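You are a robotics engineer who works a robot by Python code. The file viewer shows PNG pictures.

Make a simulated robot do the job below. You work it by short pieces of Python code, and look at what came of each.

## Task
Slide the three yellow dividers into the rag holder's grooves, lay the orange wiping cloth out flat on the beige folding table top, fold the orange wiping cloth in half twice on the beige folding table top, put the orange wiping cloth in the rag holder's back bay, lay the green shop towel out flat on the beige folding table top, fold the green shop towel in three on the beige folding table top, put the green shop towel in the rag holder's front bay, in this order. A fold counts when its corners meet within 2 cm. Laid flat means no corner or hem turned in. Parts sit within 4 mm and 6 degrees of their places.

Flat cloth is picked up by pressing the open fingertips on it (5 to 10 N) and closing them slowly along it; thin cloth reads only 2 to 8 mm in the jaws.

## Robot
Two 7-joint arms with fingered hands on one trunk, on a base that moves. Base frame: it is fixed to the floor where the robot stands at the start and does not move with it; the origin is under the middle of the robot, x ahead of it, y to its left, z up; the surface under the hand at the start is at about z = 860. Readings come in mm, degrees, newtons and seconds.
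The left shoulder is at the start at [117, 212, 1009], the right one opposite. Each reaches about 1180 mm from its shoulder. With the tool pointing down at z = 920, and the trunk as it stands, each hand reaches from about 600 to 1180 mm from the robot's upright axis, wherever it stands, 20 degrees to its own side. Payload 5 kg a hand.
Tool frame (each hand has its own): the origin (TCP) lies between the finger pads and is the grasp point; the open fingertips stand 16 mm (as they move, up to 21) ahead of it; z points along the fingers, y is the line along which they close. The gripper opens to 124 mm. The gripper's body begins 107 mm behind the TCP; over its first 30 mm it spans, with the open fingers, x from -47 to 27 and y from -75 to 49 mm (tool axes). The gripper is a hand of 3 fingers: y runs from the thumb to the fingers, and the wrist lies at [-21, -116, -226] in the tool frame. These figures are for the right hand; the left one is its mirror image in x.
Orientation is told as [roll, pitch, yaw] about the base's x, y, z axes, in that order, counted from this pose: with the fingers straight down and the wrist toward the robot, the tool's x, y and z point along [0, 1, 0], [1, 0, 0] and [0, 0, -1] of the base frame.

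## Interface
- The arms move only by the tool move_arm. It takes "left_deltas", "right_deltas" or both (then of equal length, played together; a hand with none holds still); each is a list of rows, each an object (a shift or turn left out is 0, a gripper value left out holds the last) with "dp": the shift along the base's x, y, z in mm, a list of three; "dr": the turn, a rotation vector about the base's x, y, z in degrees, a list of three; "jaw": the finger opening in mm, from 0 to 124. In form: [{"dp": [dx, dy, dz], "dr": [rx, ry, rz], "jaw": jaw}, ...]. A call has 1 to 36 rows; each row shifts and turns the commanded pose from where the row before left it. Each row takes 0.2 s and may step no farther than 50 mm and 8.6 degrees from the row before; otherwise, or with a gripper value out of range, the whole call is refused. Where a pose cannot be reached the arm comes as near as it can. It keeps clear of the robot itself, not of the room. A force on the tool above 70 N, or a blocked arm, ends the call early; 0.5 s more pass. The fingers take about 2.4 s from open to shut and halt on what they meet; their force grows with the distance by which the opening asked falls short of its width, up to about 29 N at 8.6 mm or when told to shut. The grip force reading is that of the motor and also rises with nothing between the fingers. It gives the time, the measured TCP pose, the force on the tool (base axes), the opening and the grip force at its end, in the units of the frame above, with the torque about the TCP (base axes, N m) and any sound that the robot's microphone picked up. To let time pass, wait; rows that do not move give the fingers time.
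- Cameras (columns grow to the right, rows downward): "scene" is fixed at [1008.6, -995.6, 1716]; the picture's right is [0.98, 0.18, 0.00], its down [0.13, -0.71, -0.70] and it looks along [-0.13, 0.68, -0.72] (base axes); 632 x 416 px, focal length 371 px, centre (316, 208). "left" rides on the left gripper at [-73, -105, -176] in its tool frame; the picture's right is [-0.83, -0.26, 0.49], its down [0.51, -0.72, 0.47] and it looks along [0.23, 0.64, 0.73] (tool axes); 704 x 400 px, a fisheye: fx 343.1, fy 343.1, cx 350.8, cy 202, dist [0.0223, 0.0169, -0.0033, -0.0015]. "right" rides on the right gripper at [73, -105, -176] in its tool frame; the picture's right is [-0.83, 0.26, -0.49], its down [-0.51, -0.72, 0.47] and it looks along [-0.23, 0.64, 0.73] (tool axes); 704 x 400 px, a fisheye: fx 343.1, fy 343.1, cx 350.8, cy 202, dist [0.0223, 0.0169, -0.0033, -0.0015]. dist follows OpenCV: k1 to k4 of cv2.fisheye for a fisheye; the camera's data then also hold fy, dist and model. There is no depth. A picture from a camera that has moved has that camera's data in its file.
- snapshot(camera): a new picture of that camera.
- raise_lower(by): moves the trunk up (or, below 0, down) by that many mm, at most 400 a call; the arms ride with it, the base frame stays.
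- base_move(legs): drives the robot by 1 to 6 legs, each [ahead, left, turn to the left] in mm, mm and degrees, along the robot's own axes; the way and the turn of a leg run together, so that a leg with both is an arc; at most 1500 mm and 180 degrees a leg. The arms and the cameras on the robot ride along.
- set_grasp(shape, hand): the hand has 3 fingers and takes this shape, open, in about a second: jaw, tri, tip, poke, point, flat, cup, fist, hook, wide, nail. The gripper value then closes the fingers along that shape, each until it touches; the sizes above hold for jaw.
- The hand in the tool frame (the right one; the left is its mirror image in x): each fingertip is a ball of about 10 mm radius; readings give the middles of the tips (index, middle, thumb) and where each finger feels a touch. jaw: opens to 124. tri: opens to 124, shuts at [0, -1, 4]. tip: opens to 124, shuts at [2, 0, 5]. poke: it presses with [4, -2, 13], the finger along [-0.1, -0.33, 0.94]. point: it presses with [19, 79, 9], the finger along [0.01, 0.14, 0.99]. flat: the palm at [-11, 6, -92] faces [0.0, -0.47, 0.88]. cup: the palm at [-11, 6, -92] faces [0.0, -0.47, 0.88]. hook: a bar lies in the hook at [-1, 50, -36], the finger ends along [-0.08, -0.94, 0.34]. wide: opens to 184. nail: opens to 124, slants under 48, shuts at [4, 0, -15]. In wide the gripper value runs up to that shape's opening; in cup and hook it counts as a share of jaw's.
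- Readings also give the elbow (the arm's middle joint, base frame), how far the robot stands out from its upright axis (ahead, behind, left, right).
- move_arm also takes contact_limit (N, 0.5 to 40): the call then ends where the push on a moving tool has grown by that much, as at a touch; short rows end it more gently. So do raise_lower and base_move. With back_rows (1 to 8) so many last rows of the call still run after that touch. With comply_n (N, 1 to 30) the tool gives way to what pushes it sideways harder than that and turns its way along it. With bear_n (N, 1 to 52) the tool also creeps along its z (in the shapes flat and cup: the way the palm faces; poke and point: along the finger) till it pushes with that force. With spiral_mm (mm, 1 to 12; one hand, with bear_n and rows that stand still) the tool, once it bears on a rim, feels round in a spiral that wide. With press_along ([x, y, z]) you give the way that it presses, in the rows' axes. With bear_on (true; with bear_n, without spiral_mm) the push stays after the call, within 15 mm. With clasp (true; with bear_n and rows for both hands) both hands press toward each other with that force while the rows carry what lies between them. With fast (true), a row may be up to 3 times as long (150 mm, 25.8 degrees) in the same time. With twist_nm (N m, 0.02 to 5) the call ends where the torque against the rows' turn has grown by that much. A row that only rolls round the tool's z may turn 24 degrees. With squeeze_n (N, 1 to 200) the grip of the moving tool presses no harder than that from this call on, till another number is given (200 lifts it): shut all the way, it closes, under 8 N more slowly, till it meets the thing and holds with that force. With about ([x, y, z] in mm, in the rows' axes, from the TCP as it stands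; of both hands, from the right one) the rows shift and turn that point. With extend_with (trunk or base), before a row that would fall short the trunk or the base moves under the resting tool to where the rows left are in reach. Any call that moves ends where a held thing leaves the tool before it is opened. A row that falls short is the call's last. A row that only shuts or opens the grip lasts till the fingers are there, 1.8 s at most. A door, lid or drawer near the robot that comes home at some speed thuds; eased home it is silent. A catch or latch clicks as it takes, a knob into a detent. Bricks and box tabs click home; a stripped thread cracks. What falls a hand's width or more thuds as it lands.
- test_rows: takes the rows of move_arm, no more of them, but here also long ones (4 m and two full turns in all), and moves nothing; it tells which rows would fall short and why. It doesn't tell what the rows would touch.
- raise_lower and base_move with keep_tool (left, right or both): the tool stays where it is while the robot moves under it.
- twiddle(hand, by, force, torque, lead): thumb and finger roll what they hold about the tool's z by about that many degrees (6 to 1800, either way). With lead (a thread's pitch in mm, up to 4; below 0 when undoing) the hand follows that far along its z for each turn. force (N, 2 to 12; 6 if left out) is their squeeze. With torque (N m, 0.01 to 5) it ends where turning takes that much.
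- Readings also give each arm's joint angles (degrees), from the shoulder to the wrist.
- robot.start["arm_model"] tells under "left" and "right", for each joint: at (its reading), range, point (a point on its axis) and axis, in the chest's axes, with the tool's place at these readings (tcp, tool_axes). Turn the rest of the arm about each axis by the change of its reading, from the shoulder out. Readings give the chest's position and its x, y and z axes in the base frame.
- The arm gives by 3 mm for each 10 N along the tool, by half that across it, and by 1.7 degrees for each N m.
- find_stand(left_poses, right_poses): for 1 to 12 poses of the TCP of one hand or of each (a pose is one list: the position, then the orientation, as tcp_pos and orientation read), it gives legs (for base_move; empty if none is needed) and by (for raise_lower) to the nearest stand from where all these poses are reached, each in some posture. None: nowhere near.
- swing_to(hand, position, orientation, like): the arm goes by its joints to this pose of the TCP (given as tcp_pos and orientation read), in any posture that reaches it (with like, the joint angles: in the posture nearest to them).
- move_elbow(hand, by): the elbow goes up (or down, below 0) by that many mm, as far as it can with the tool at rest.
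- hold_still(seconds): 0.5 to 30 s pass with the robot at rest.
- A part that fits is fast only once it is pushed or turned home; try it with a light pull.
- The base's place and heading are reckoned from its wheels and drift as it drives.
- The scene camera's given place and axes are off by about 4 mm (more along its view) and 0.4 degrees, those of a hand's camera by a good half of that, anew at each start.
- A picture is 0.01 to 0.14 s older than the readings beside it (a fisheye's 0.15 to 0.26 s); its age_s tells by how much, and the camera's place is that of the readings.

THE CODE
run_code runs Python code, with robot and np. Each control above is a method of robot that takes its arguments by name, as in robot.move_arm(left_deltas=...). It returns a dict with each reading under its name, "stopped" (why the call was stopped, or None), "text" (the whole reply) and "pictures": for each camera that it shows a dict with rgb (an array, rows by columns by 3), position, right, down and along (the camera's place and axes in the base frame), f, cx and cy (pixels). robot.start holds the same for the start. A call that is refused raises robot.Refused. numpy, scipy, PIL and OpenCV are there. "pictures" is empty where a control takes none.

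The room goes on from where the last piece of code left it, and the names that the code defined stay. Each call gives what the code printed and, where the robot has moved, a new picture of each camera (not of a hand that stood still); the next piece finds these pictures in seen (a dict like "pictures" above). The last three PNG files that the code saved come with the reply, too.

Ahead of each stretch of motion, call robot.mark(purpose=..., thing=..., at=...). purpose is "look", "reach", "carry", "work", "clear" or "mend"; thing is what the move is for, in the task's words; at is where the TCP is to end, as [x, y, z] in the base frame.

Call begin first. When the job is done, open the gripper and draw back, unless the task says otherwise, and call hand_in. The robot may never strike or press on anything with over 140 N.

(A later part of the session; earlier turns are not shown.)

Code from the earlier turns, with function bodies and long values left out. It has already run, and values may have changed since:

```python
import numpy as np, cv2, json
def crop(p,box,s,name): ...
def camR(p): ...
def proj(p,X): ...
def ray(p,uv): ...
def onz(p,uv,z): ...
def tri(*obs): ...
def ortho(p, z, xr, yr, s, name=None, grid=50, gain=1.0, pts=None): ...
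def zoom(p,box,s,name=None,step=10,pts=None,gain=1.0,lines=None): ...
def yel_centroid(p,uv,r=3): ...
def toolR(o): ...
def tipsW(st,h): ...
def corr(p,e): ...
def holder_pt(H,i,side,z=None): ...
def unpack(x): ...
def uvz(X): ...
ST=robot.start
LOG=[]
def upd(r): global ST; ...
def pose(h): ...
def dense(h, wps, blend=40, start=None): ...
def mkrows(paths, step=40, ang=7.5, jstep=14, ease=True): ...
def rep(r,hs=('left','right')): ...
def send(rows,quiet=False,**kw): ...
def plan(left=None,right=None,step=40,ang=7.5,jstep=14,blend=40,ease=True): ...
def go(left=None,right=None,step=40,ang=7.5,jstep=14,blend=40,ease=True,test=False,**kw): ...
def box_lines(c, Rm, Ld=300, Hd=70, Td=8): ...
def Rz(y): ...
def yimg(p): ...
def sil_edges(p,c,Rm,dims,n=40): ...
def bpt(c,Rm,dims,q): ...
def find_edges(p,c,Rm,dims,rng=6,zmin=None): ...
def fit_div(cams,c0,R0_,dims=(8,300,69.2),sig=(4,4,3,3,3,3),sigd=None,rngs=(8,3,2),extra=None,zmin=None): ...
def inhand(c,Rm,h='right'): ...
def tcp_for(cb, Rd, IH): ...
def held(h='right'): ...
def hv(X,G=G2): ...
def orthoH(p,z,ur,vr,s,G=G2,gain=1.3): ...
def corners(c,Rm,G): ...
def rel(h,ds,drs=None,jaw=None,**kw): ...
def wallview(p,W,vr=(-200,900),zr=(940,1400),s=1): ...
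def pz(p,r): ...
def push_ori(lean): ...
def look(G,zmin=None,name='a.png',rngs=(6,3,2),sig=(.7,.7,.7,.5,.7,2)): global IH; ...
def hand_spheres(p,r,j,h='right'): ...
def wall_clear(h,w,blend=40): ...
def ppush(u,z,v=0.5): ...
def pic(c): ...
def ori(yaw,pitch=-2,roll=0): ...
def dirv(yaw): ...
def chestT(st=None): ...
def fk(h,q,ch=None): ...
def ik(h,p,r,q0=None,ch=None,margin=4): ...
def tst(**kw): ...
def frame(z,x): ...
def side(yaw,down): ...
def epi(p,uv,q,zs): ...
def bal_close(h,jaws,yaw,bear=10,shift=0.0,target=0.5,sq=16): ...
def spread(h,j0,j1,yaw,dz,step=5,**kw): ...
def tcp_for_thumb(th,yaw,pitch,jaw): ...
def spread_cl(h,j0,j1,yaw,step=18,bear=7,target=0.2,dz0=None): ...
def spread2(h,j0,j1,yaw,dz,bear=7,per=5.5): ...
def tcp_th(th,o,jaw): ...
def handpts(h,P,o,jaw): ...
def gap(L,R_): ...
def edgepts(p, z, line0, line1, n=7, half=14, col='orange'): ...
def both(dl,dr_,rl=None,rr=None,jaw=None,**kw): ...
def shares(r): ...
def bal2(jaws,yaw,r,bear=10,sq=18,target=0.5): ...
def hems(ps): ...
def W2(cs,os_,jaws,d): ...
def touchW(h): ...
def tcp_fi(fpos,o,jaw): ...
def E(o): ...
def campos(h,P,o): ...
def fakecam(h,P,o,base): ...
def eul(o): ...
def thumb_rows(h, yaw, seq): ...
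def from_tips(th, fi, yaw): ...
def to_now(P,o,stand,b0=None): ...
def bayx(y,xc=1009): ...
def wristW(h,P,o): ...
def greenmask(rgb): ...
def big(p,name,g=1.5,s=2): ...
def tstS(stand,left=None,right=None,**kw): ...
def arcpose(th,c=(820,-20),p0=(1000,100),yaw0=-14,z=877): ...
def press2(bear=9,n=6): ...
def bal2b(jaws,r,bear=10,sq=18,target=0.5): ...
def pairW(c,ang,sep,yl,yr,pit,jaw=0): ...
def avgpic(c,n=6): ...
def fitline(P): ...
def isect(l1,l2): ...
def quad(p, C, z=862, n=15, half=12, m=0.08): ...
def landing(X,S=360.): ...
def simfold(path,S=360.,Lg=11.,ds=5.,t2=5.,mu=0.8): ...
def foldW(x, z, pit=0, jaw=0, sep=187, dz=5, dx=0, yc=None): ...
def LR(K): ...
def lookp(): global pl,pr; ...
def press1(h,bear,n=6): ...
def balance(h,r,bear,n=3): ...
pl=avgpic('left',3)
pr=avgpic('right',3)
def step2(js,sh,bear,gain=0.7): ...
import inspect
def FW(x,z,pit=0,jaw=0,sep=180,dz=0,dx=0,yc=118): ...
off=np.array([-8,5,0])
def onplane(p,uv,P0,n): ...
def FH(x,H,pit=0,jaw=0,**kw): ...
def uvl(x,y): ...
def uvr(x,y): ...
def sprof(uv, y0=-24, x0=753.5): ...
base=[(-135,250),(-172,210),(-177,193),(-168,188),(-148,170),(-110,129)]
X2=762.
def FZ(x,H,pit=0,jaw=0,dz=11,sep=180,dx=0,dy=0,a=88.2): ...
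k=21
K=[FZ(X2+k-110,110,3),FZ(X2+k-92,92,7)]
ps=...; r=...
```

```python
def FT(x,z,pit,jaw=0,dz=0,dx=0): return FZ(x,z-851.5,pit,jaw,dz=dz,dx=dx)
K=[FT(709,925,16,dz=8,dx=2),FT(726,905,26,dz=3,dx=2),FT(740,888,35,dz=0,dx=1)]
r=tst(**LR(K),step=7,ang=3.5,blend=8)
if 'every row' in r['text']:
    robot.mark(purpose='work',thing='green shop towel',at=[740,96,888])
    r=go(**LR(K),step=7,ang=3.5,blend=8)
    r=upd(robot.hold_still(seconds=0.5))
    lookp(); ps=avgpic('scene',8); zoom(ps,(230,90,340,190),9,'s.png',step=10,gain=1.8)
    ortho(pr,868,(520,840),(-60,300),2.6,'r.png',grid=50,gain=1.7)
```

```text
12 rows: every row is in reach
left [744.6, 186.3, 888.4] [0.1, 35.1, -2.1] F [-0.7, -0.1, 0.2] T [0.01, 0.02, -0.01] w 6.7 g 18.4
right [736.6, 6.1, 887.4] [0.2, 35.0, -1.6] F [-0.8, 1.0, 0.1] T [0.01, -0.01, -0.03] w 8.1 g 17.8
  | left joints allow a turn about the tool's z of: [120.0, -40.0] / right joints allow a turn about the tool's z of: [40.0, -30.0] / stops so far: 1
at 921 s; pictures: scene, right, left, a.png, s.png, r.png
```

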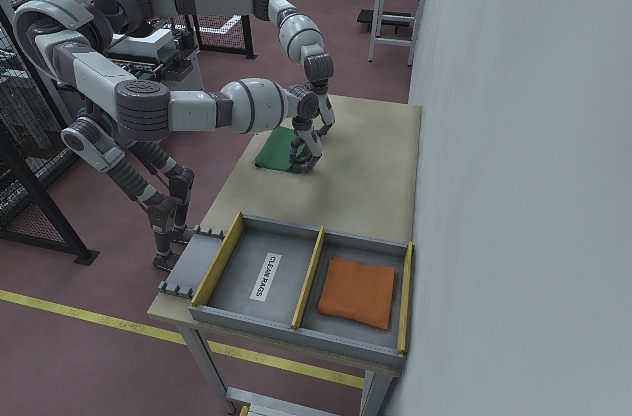

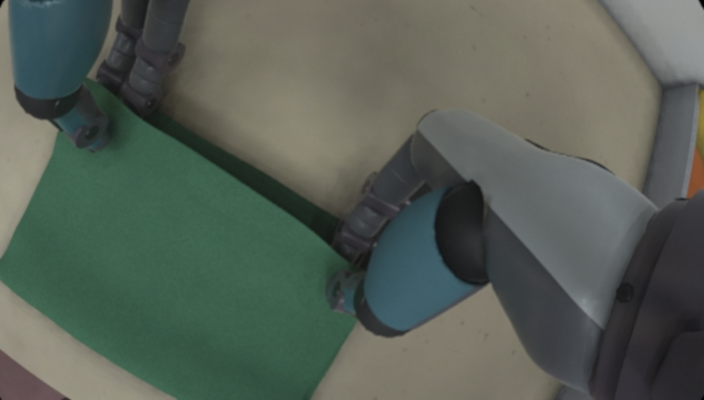

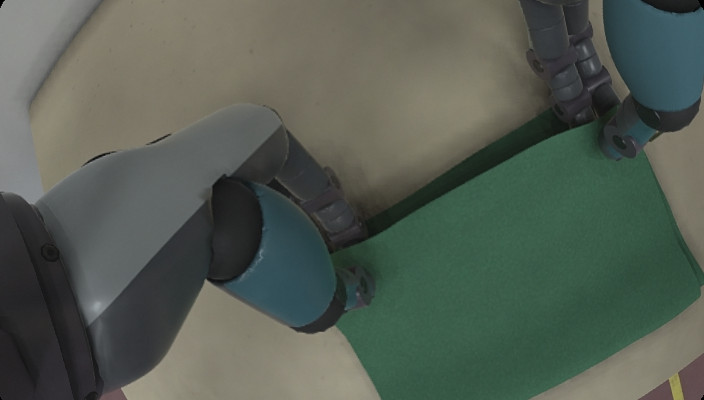

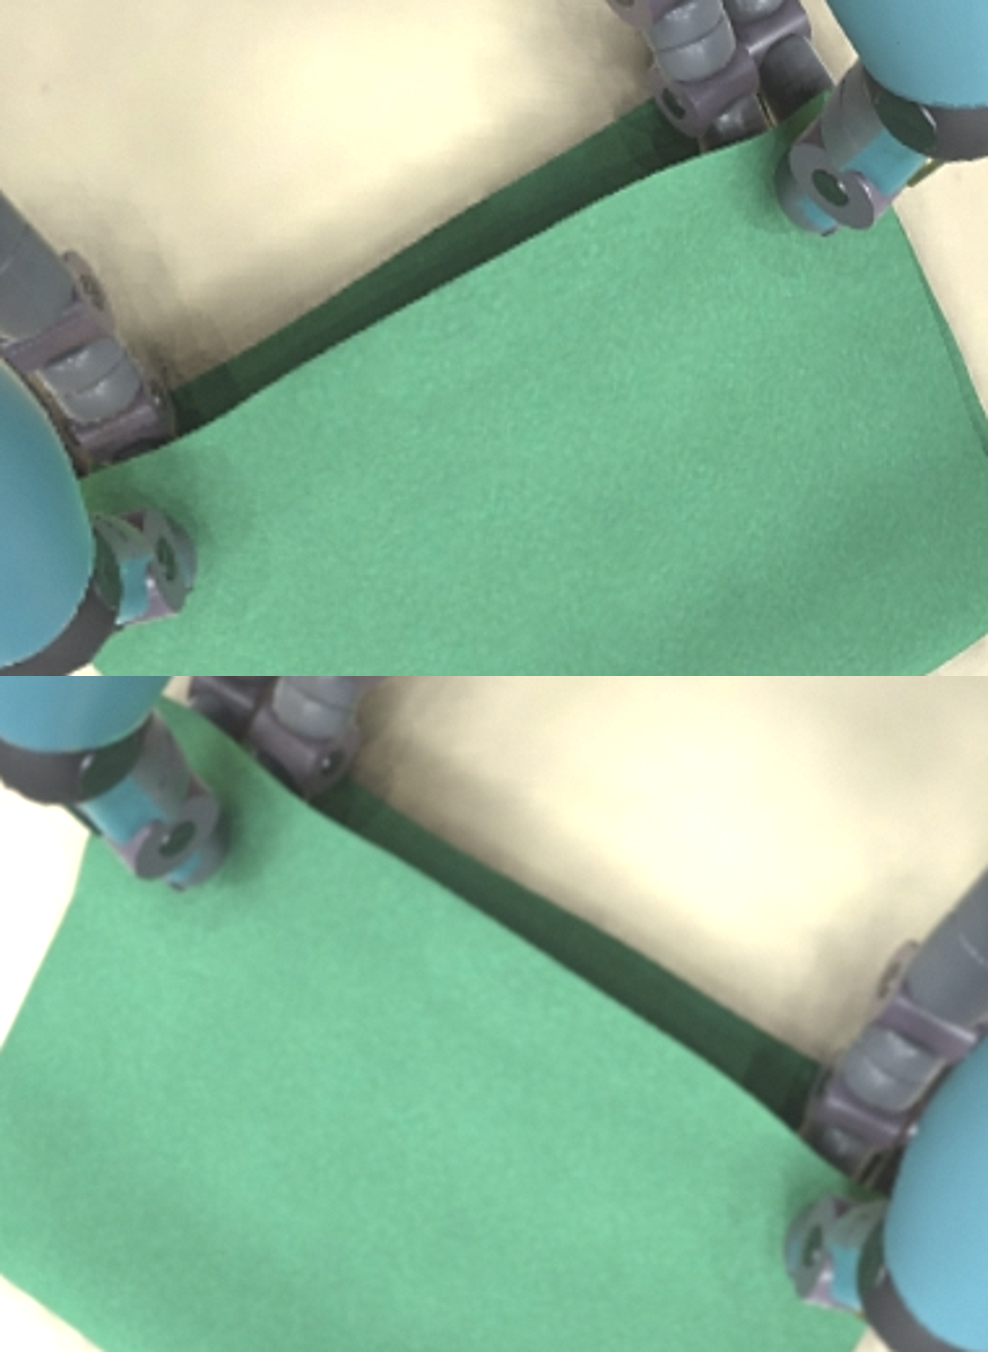

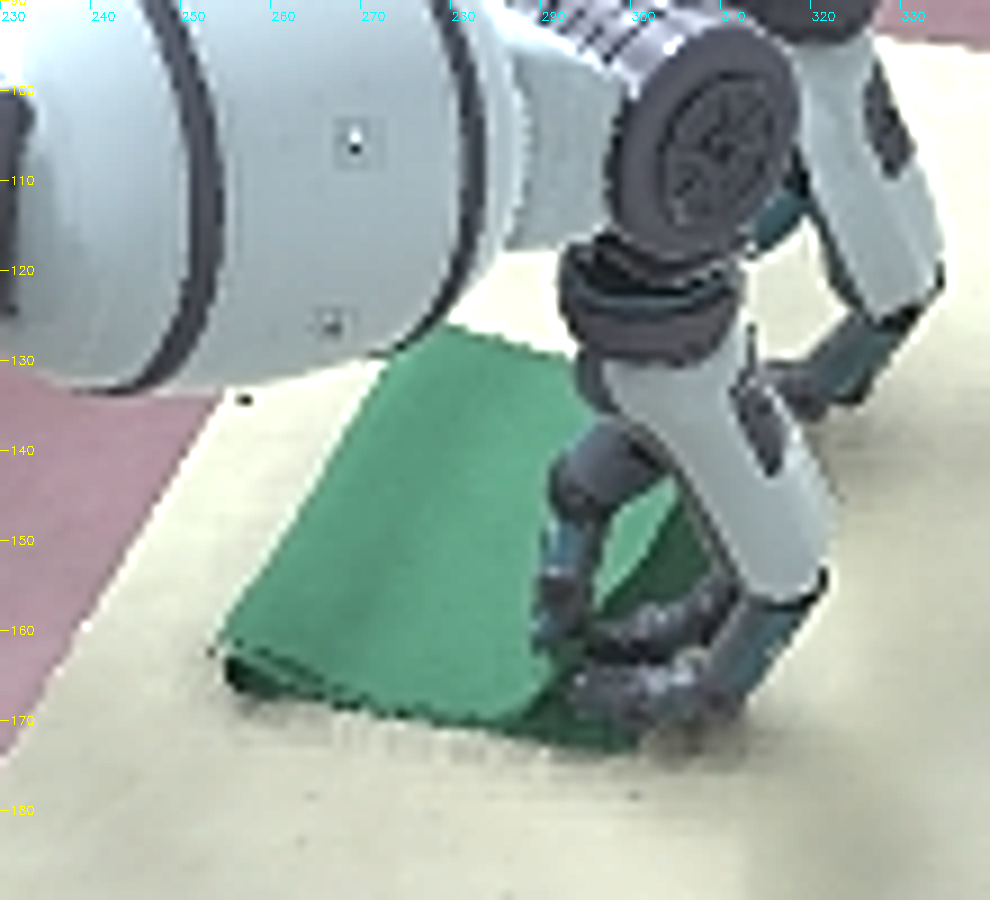

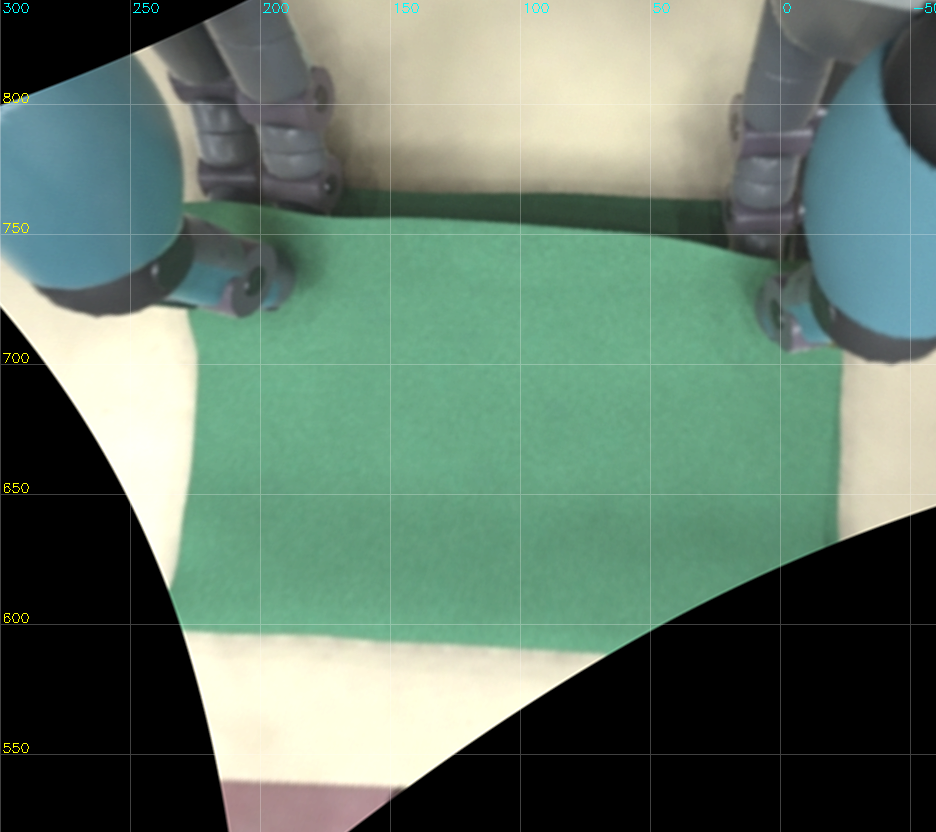

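```python
for uv in [(254,161.5),(254.8,165),(258,167),(299.7,173.8),(283,170),(289,168),(293,164)]: print(uv,sprof(uv))
print(edgepts(pl,882,(600,225),(585,-10),n=9,half=16,col='green').round(1))
print(edgepts(pr,882,(600,225),(585,-10),n=9,half=16,col='green').round(1))
print('top hem R',onz(pl,(700,297),882),'L',onz(pr,(0,280),882))
print(edgepts(pr,862.5,(762,20),(766,170),n=5,half=8,col='green').round(1))
for z in (890,900):
  print(z,[onz(pl,uvl(*q),z).round(0) for q in [(80,480),(175,440),(400,310),(650,175),(760,135),(828,92)]])
  print(z,[onz(pr,uvr(*q),z).round(0) for q in [(158,695),(230,740),(320,810),(550,955),(750,1095),(850,1185),(885,1200)]])
```

```text
(254, 161.5) [591.2 -13.  882.5]
(254.8, 165) [592.3 -13.  866.8]
(258, 167) [603.6 -13.8 860. ]
(299.7, 173.8) [758.5 -24.3 862.4]
(283, 170) [697.6 -20.2 866.5]
(289, 168) [720.3 -21.7 880.5]
(293, 164) [735.8 -22.8 901.6]
[[600.6  77.5]
 [598.5  48.1]
 [594.6  18.9]]
[[606.4 195.1]
 [605.2 165.7]
 [603.1 136.3]
 [601.7 106.9]]
top hem R [593.5  -9.3 882. ] L [607.2 220.6 882. ]
[[764.2  57.5]
 [765.7  95. ]
 [765.5 132.5]
 [767.7 170. ]]
890 [array([760., 192., 890.]), array([757., 167., 890.]), array([754., 108., 890.]), array([748.,  42., 890.]), array([742.,  13., 890.]), array([740.,  -9., 890.])]
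890 [array([761., 215., 890.]), array([760., 190., 890.]), array([757., 160., 890.]), array([754.,  95., 890.]), array([748.,  40., 890.]), array([740.,   8., 890.]), array([740.,  -2., 890.])]
900 [array([760., 188., 900.]), array([757., 164., 900.]), array([754., 108., 900.]), array([749.,  46., 900.]), array([742.,  18., 900.]), array([741.,  -3., 900.])]
900 [array([760., 209., 900.]), array([760., 185., 900.]), array([757., 156., 900.]), array([754.,  94., 900.]), array([748.,  41., 900.]), array([741.,  11., 900.]), array([741.,   2., 900.])]
at 921 s; pictures: none, as the robot has not moved
```

```python
def relW(h):
    P,o=pose(h)[:2]; T=tipsW(ST,h); f=T[:2].mean(0); f0=tcp_fi(f,o,4); corr=np.array(P)-f0; corr[2]=0
    W_=[]
    for dx,dz,pit,j in ((0,0,35,16),(6,0.5,35,28),(30,2,33,40),(52,12,28,50),(58,45,18,60),(20,110,0,70)):
        oo=ori(-1.8,pit); W_.append((tcp_fi(f+[dx,0,dz],oo,j)+corr,oo,j))
    return W_
WL,WR=relW('left'),relW('right')
for w in WR: print(w[0].round(1),w[2])
r=tst(left=WL,right=WR,step=12,ang=4,jstep=7,blend=8)
if 'every row' in r['text']:
    robot.mark(purpose='clear',thing='green shop towel',at=[730,96,990])
    r=go(left=WL,right=WR,step=12,ang=4,jstep=7,blend=8,squeeze_n=200)
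    r=upd(robot.hold_still(seconds=1.0))
    lookp(); ps=avgpic('scene',8); zoom(ps,(230,90,340,190),9,'s.png',step=10,gain=1.8)
    ortho(pr,868,(520,840),(-60,300),2.6,'r.png',grid=50,gain=1.7)
```

```text
[731.7   6.2 894.5] 16
[732.8   6.3 898.5] 28
[751.2   6.5 902.6] 40
[767.    6.7 912.9] 50
[764.9   7.  942.2] 60
[718.3   7.2 995. ] 70
17 rows: every row is in reach
left [724.3, 187.3, 993.4] [-0.2, -0.1, -1.5] F [0.1, 0.1, -0.1] T [0.02, 0.01, 0.01] w 66.6 g 0.1
right [719.1, 5.8, 994.2] [0.1, 0.3, -1.8] F [0.6, 0.5, -0.2] T [0.02, -0.02, 0.02] w 67.3 g 0.1
  | left joints allow a turn about the tool's z of: [230.0, -40.0] / right joints allow a turn about the tool's z of: [300.0, -50.0] / stops so far: 1
at 926 s; pictures: scene, right, left, a.png, s.png, r.png
```

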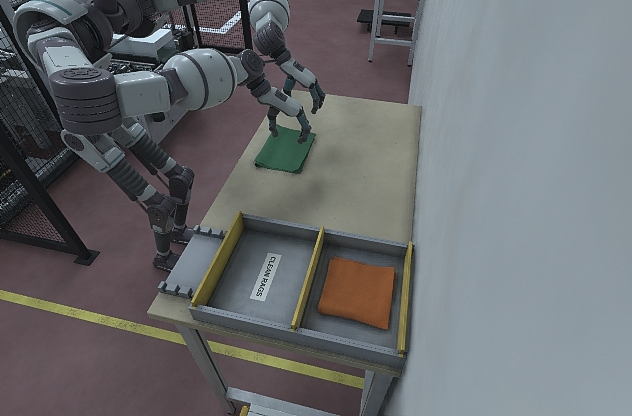

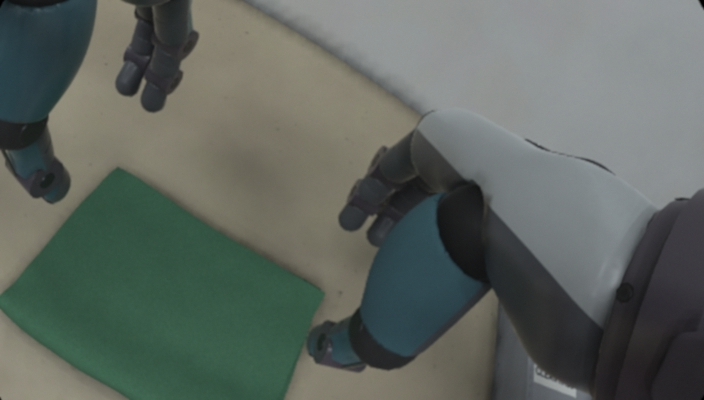

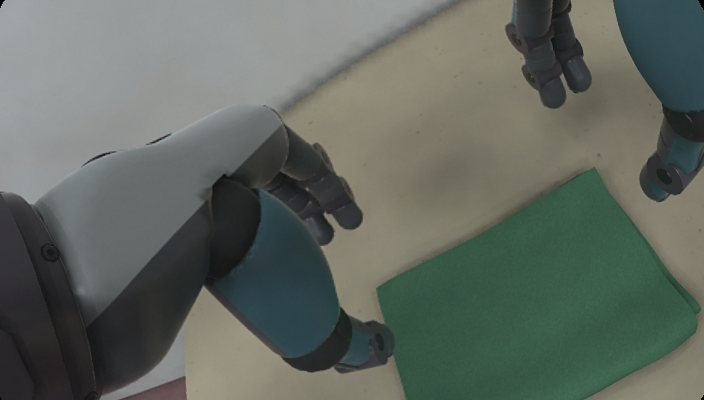

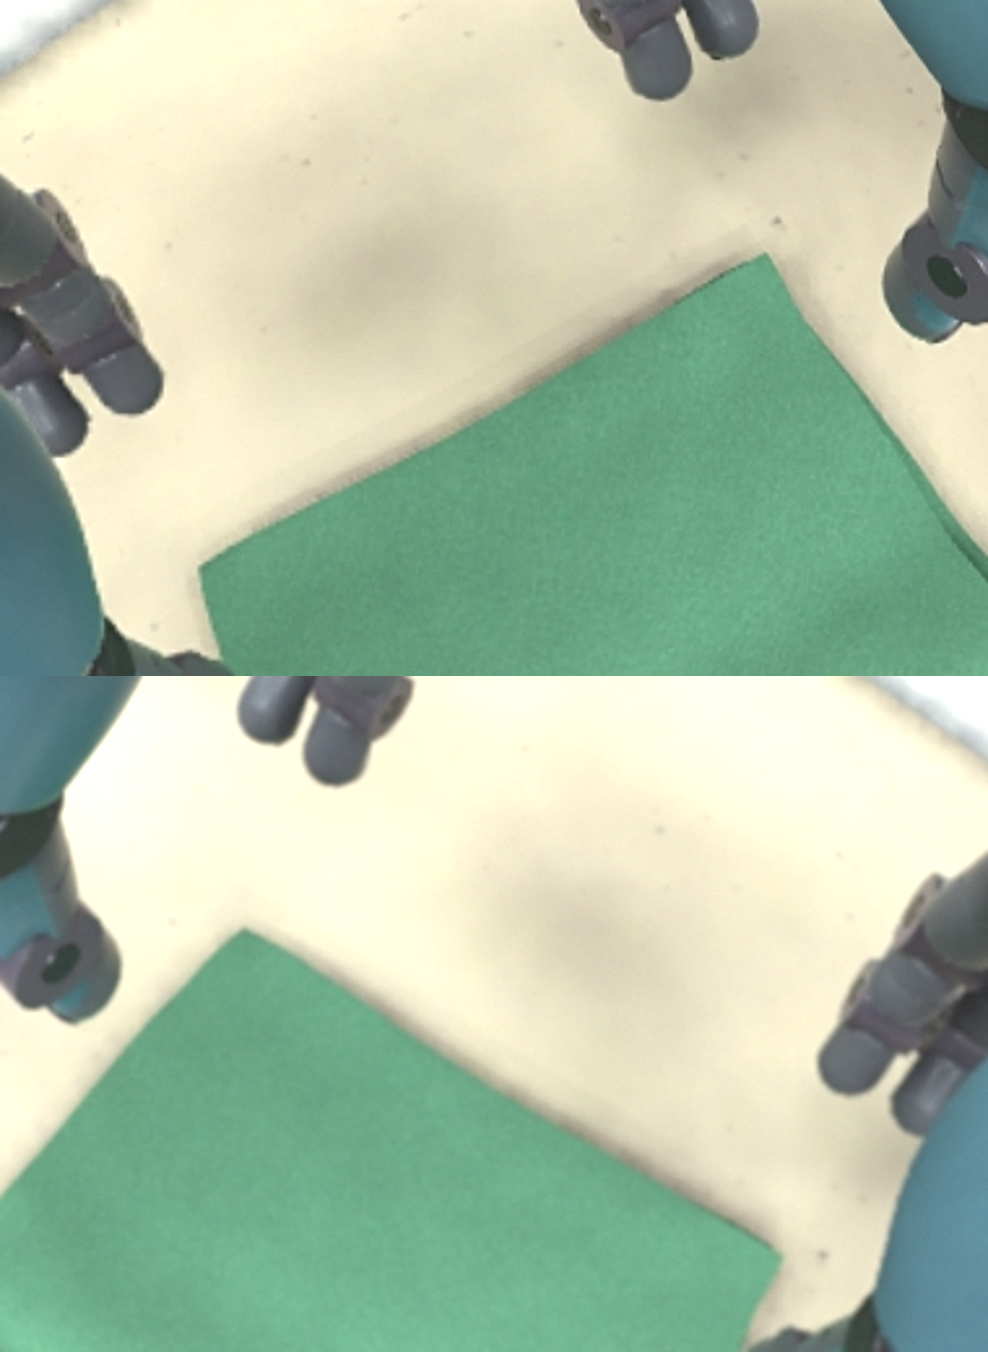

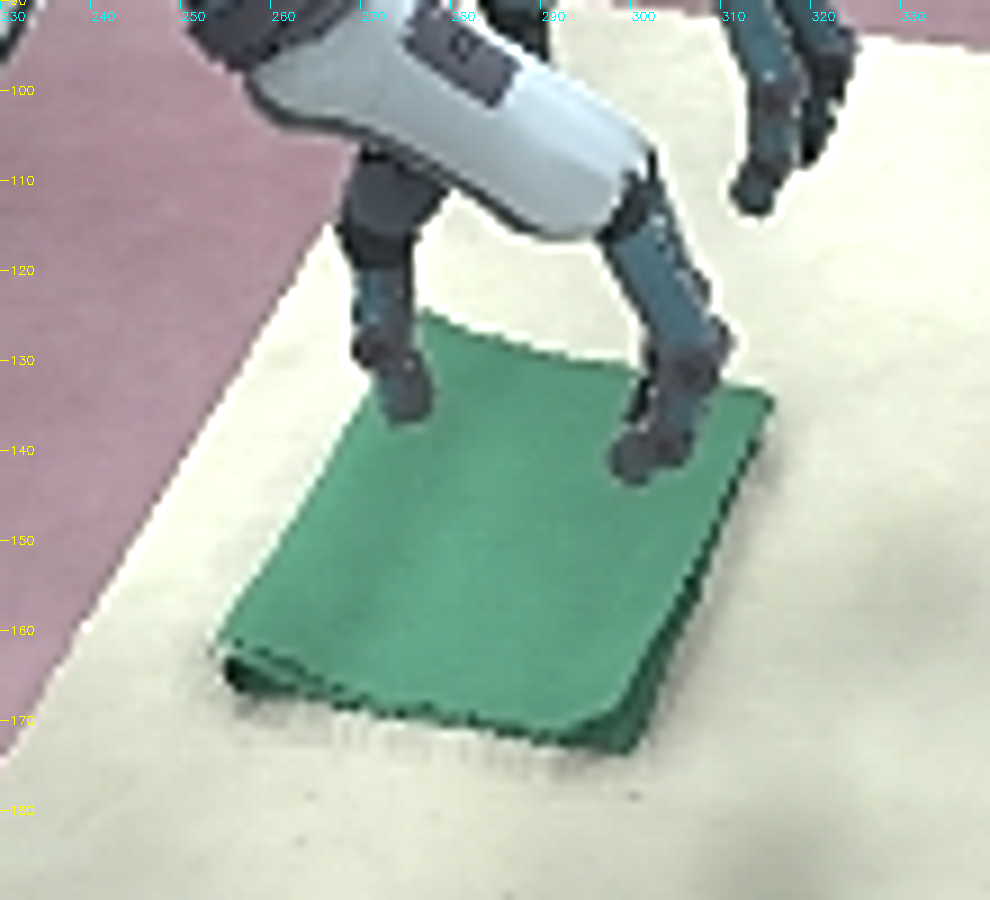

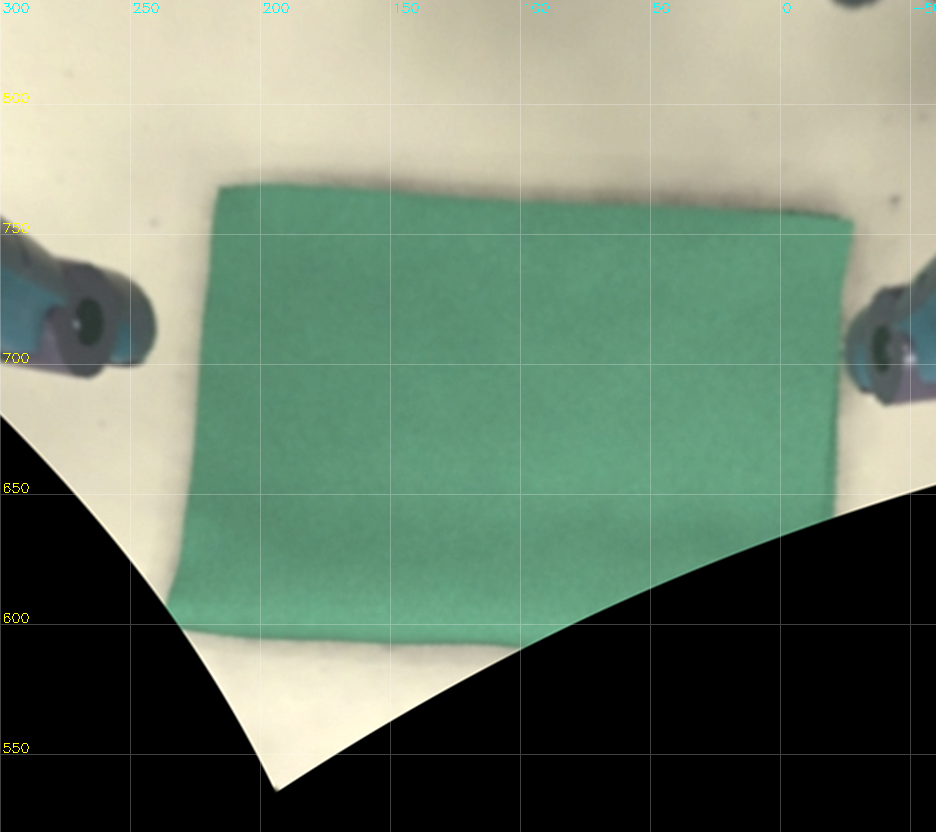

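```python
ps=avgpic('scene',16); zoom(ps,(245,115,325,185),14,'s.png',step=5,gain=2.0)
zoom(pl,(560,150,704,370),6,'l.png',step=20,gain=2.0); zoom(pr,(0,140,160,370),5,'r.png',step=20,gain=2.0)
```

```text
at 926 s; pictures: s.png, l.png, r.png
```

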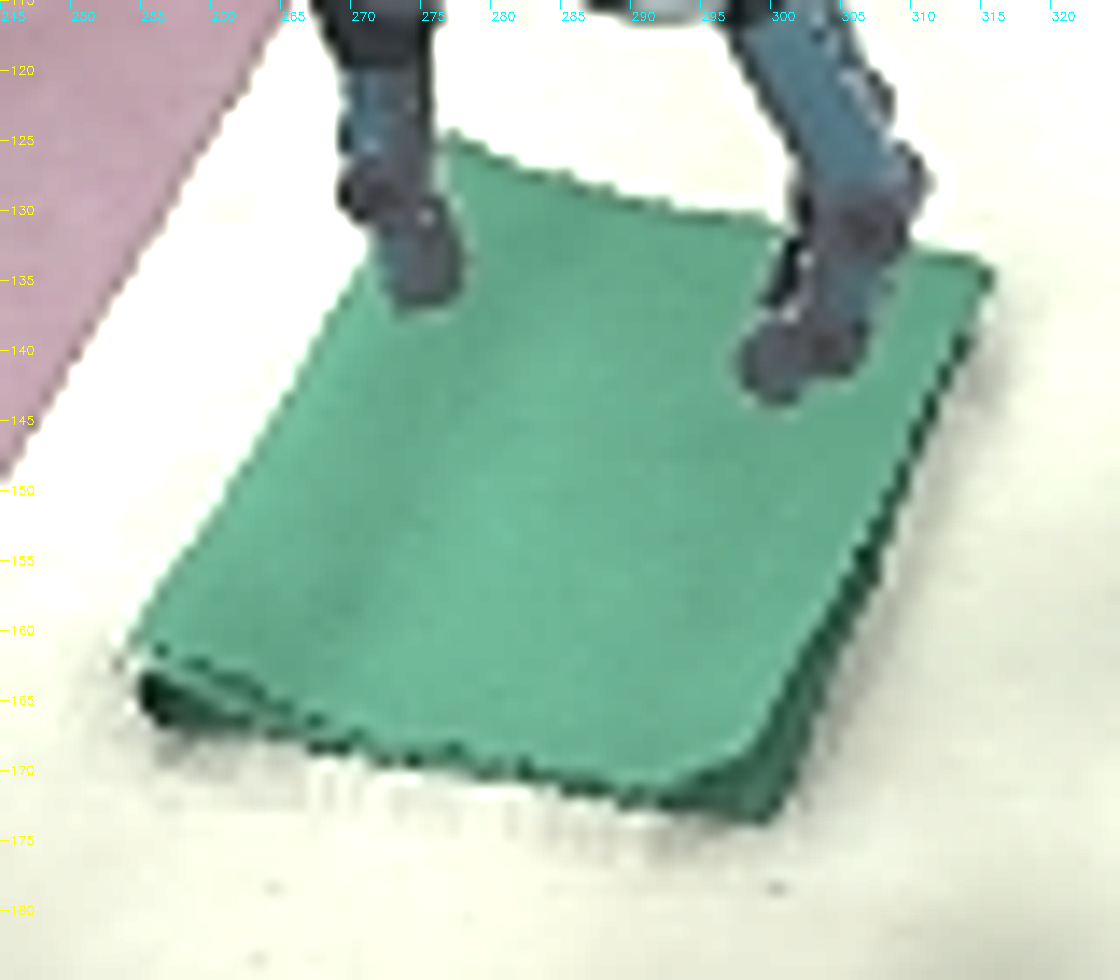

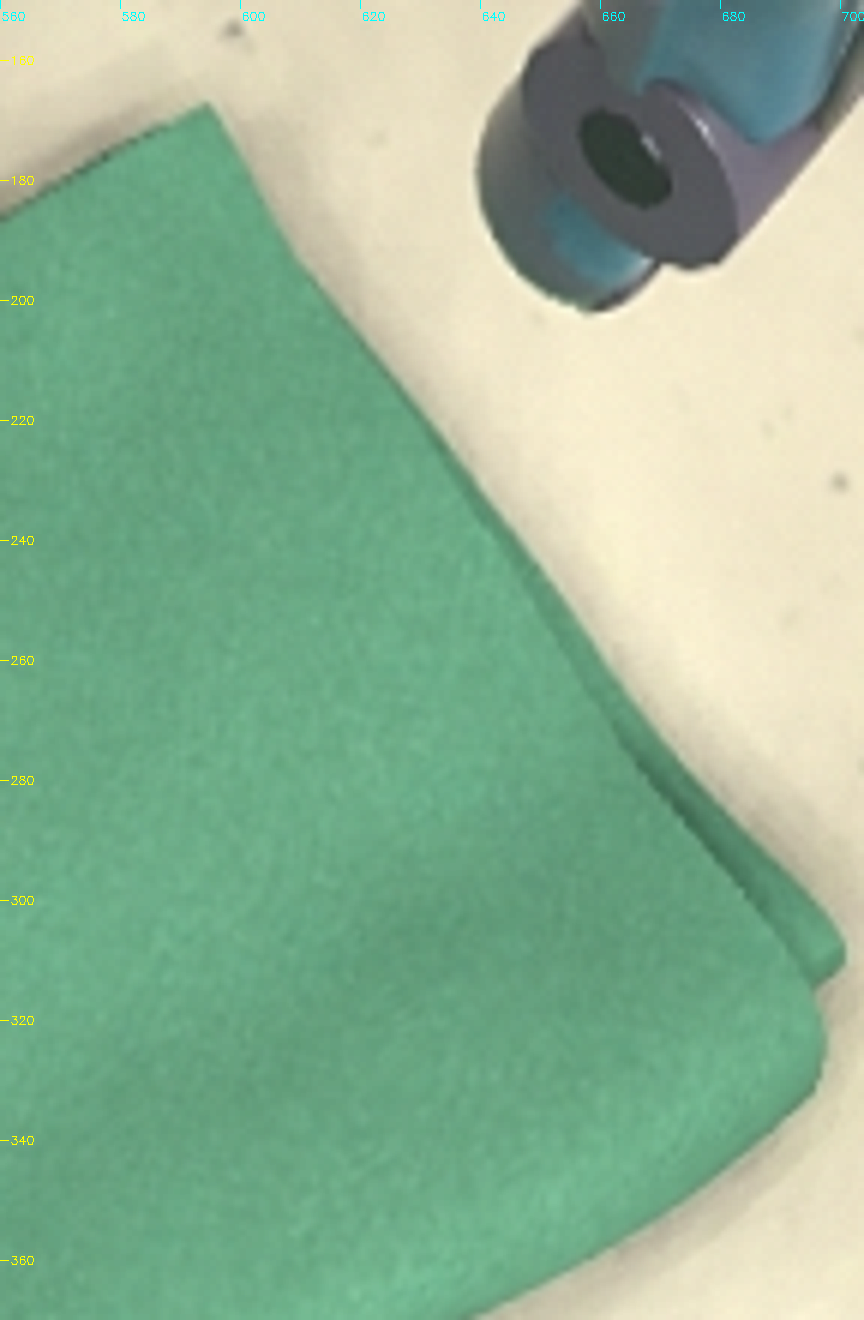

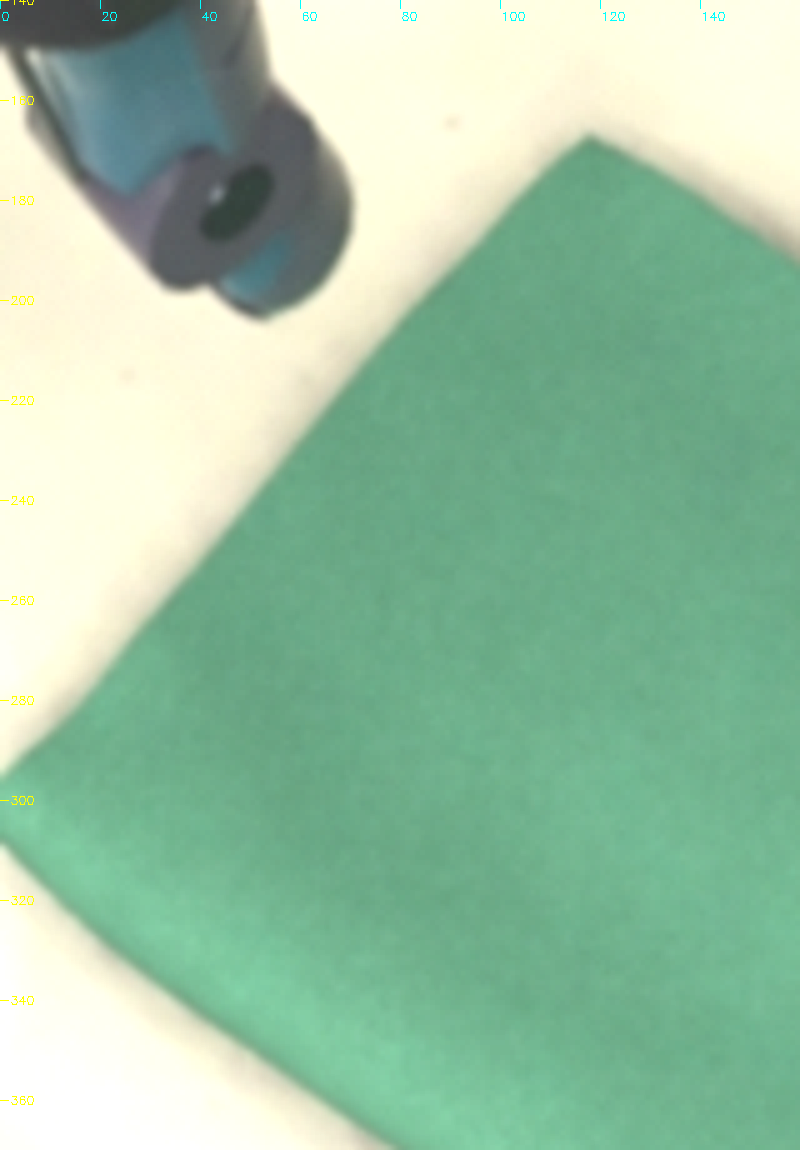

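```python
pso=dict(ps); pso['position']=np.array(ps['position'])+off
print('apex R',tri((pso,(298.4,168.4)),(pl,(594.5,167))), 'far hem R',onz(pso,(299.8,173.9),862.5))
print('apex L',tri((pso,(316,134)),(pr,(118,166.5))), 'far hem L (earlier) 763,217.6')
print('top hem R',tri((pso,(254,161.3)),(pl,(696,331))),' crest',tri((pso,(256,160.8)),(pl,(697.5,322))))
print('loop R',tri((pso,(255,163.5)),(pl,(701,308))))
print('top hem L',tri((pso,(276.5,124.6)),(pr,(-2,301))))
print('speck',onz(pl,(599,154.7),860.5),onz(pso,(300.5,178.4),860.5), onz(pl,(700,230),860.5),onz(pso,(274,178.4),860.5))
```

```text
apex R (array([752.2, -22.2, 883.4]), [0.5, 1.9]) far hem R [759.  -24.9 862.5]
apex L (array([770.4, 217.5, 864.8]), [0.1, 0.4]) far hem L (earlier) 763,217.6
top hem R (array([587.5,  -6.5, 877.9]), [0.3, 1.3])  crest (array([594.5,  -8.7, 883.2]), [0.8, 3.4])
loop R (array([597.5, -20.2, 880.1]), [0.2, 0.8])
top hem L (array([604.7, 232.2, 877. ]), [0.7, 3.5])
speck [769.  -47.8 860.5] [765.9 -45.4 860.5] [648.7 -74.6 860.5] [676.  -62.7 860.5]
at 926 s; pictures: none, as the robot has not moved
```

```python
o=ori(-1.8,14)
P1=tcp_fi([741,0,925],o,60); P2=tcp_fi([743,0,890],o,60)
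r=tst(right=[(P1,o,60),(P2,o,60)],step=20,blend=10)
if 'every row' in r['text']:
    robot.mark(purpose='work',thing='green shop towel',at=[float(v) for v in P2+[0,0,-14]])
    r=go(right=[(P1,o,60),(P2,o,60)],step=20,blend=10,quiet=True)
    print(tipsW(ST,'right').round(1))
    r=rel('right',[[0.6,0,-3]]*7,contact_limit=3)
    print(tipsW(ST,'right').round(1)); zc=tipsW(ST,'right')[:,2]
    r=rel('right',[[0,0,5],[0,0,15],[-5,0,25],[-10,0,25],[-5,0,10]])
    r=upd(robot.hold_still(seconds=0.6))
    lookp(); ps=avgpic('scene',16); zoom(ps,(245,115,325,185),14,'s.png',step=5,gain=2.0)
```

```text
6 rows: every row is in reach
[[744.4  11.1 890.6]
 [743.9 -13.8 891. ]
 [665.7   4.5 911.6]]
STOPPED: stopped in row 7 (right hand): the force on the tool changed by as much as was asked; the commanded pose now lies on the row's line, as far along as the tool got
right [707.7, 3.4, 889.4] [0.2, 13.9, -1.7] F [0.1, -1.1, 0.7] T [0.0, -0.04, -0.01] w 59.8 g 0.1
  | right joints allow a turn about the tool's z of: [310.0, -40.0] / stops so far: 1 / stopped in row 7 (right hand): the force on the tool changed by as much as was asked; the commanded pose now lies on the row's line, as far along as the tool got
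[[744.9  10.9 875.2]
 [744.8 -13.3 875.1]
 [666.5   4.8 895.4]]
right [686.8, 1.9, 968.9] [0.2, 13.9, -1.7] F [-0.3, 0.1, 0.1] T [-0.03, 0.01, -0.03] w 59.9 g 0.0
  | right joints allow a turn about the tool's z of: [310.0, -40.0] / stops so far: 1
at 932 s; pictures: scene, right, a.png, s.png
```

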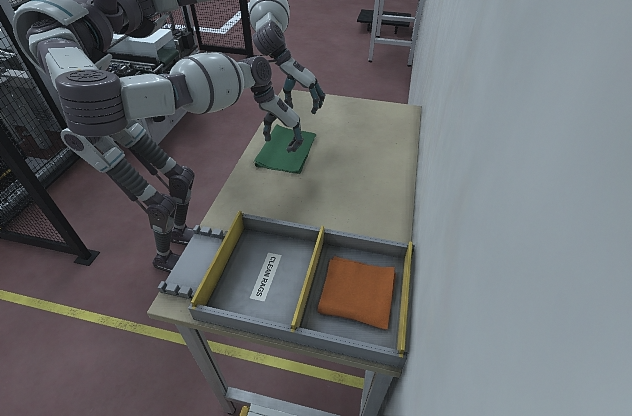

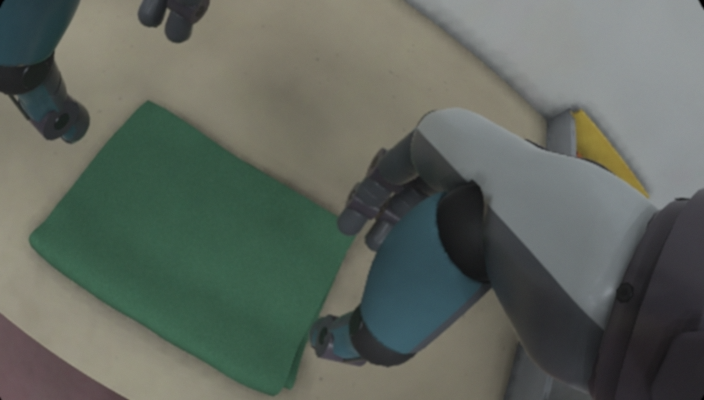

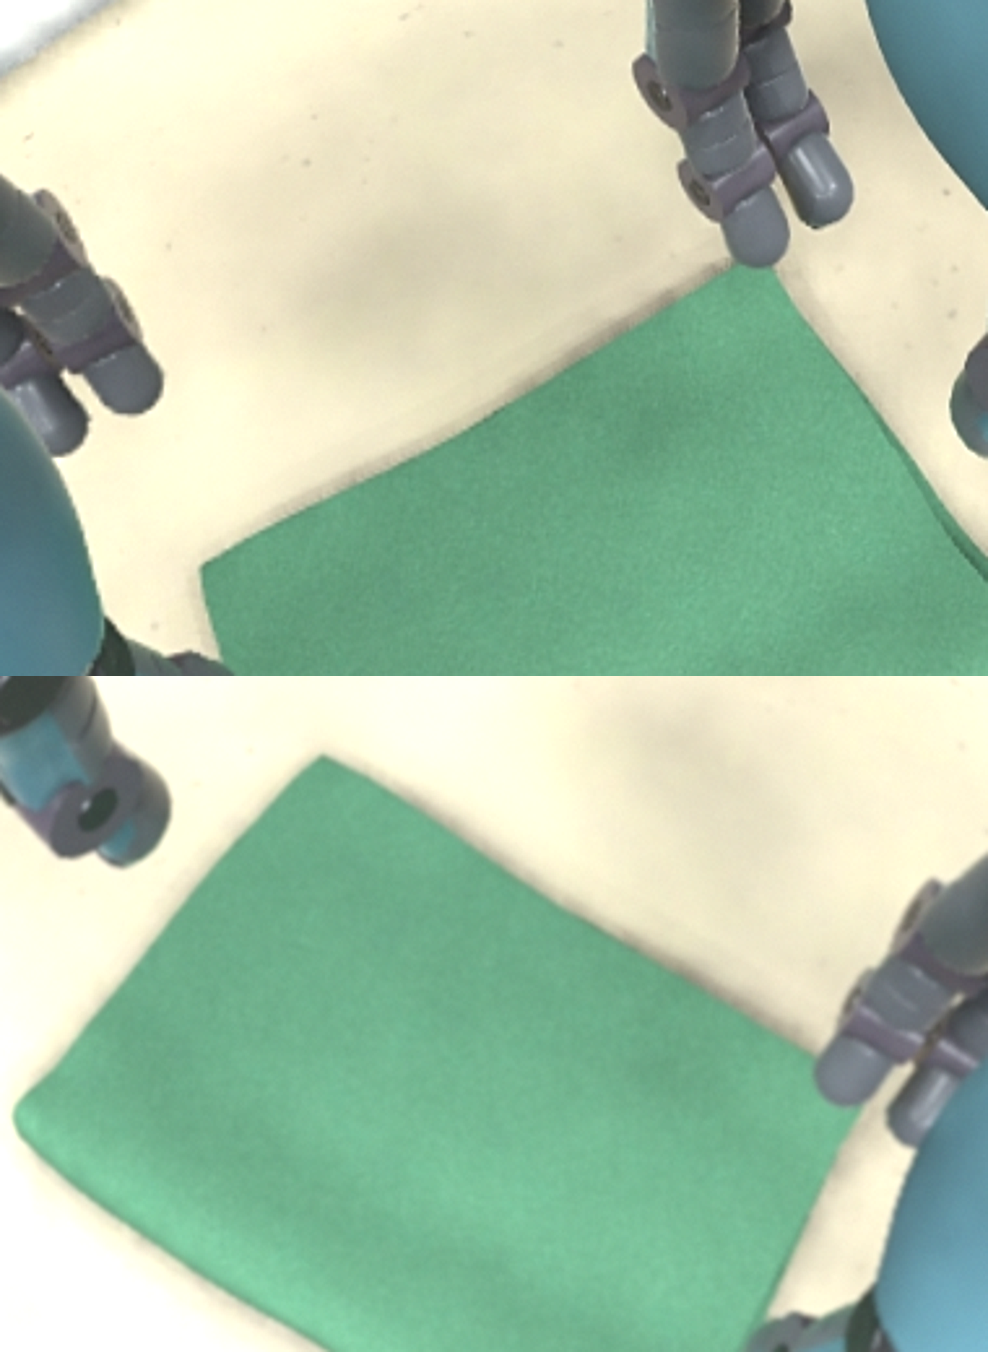

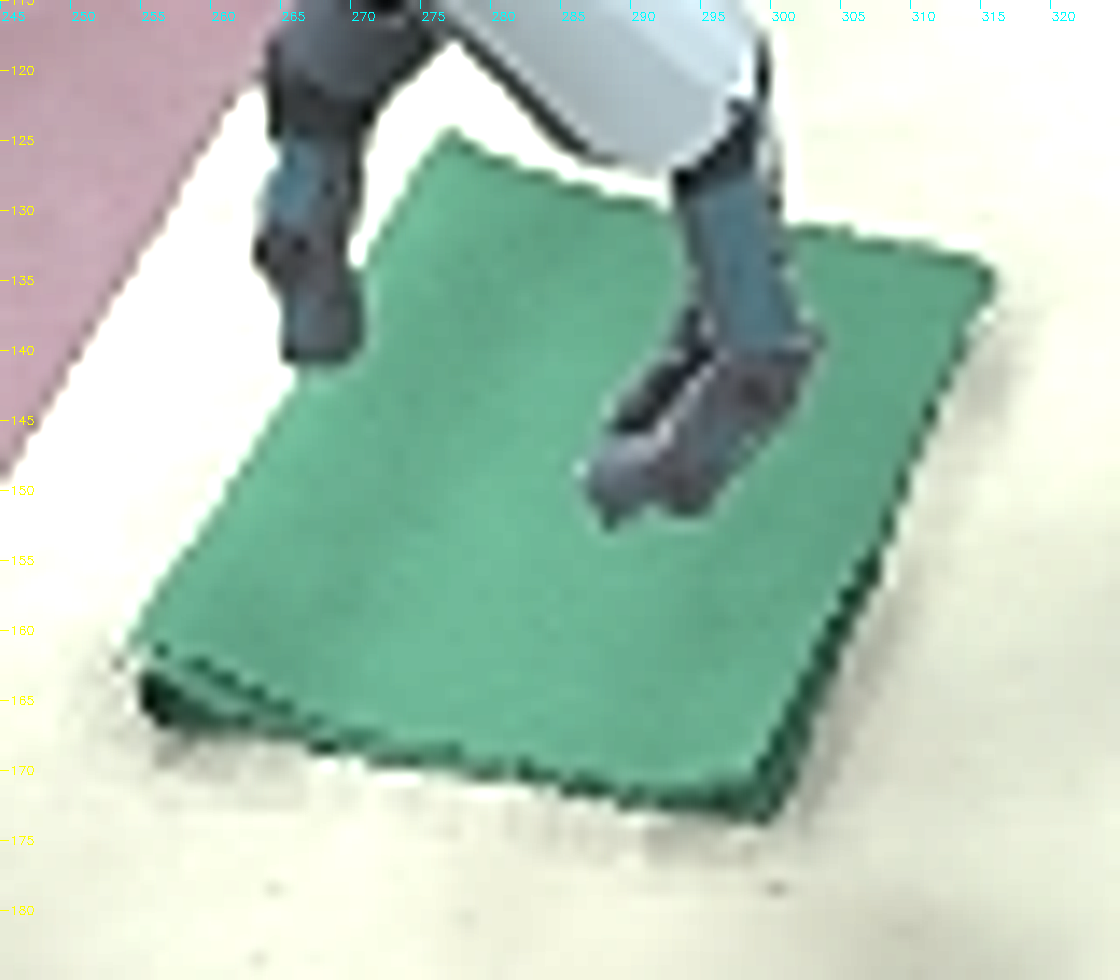

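```python
pso=dict(ps); pso['position']=np.array(ps['position'])+off
print('apex R',sprof((298.7,170.2),y0=-22))
print(type(LOG),len(LOG)); 
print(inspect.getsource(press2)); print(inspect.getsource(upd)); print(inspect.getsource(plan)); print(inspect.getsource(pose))
for h in ('left','right'): print(ST[h+'_width'],ST[h+'_fingertips'])
ortho(pr,876,(500,800),(-60,280),3,'r.png',grid=50,gain=1.7)
ortho(pr,860.5,(480,620),(-60,280),3,'l.png',grid=20,gain=1.7)
```

```text
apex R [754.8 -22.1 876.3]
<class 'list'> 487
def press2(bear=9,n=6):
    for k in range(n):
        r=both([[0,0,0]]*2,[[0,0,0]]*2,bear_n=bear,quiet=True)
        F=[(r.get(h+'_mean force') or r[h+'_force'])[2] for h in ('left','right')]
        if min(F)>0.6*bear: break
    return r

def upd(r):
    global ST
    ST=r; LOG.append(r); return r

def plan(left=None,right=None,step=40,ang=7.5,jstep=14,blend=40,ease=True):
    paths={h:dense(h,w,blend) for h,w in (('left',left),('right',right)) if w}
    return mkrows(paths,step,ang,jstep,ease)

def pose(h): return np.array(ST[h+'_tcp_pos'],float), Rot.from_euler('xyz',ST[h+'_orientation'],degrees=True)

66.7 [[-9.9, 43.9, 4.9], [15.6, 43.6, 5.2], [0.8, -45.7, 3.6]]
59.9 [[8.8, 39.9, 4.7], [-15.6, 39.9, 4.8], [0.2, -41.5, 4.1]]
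at 932 s; pictures: r.png, l.png
```

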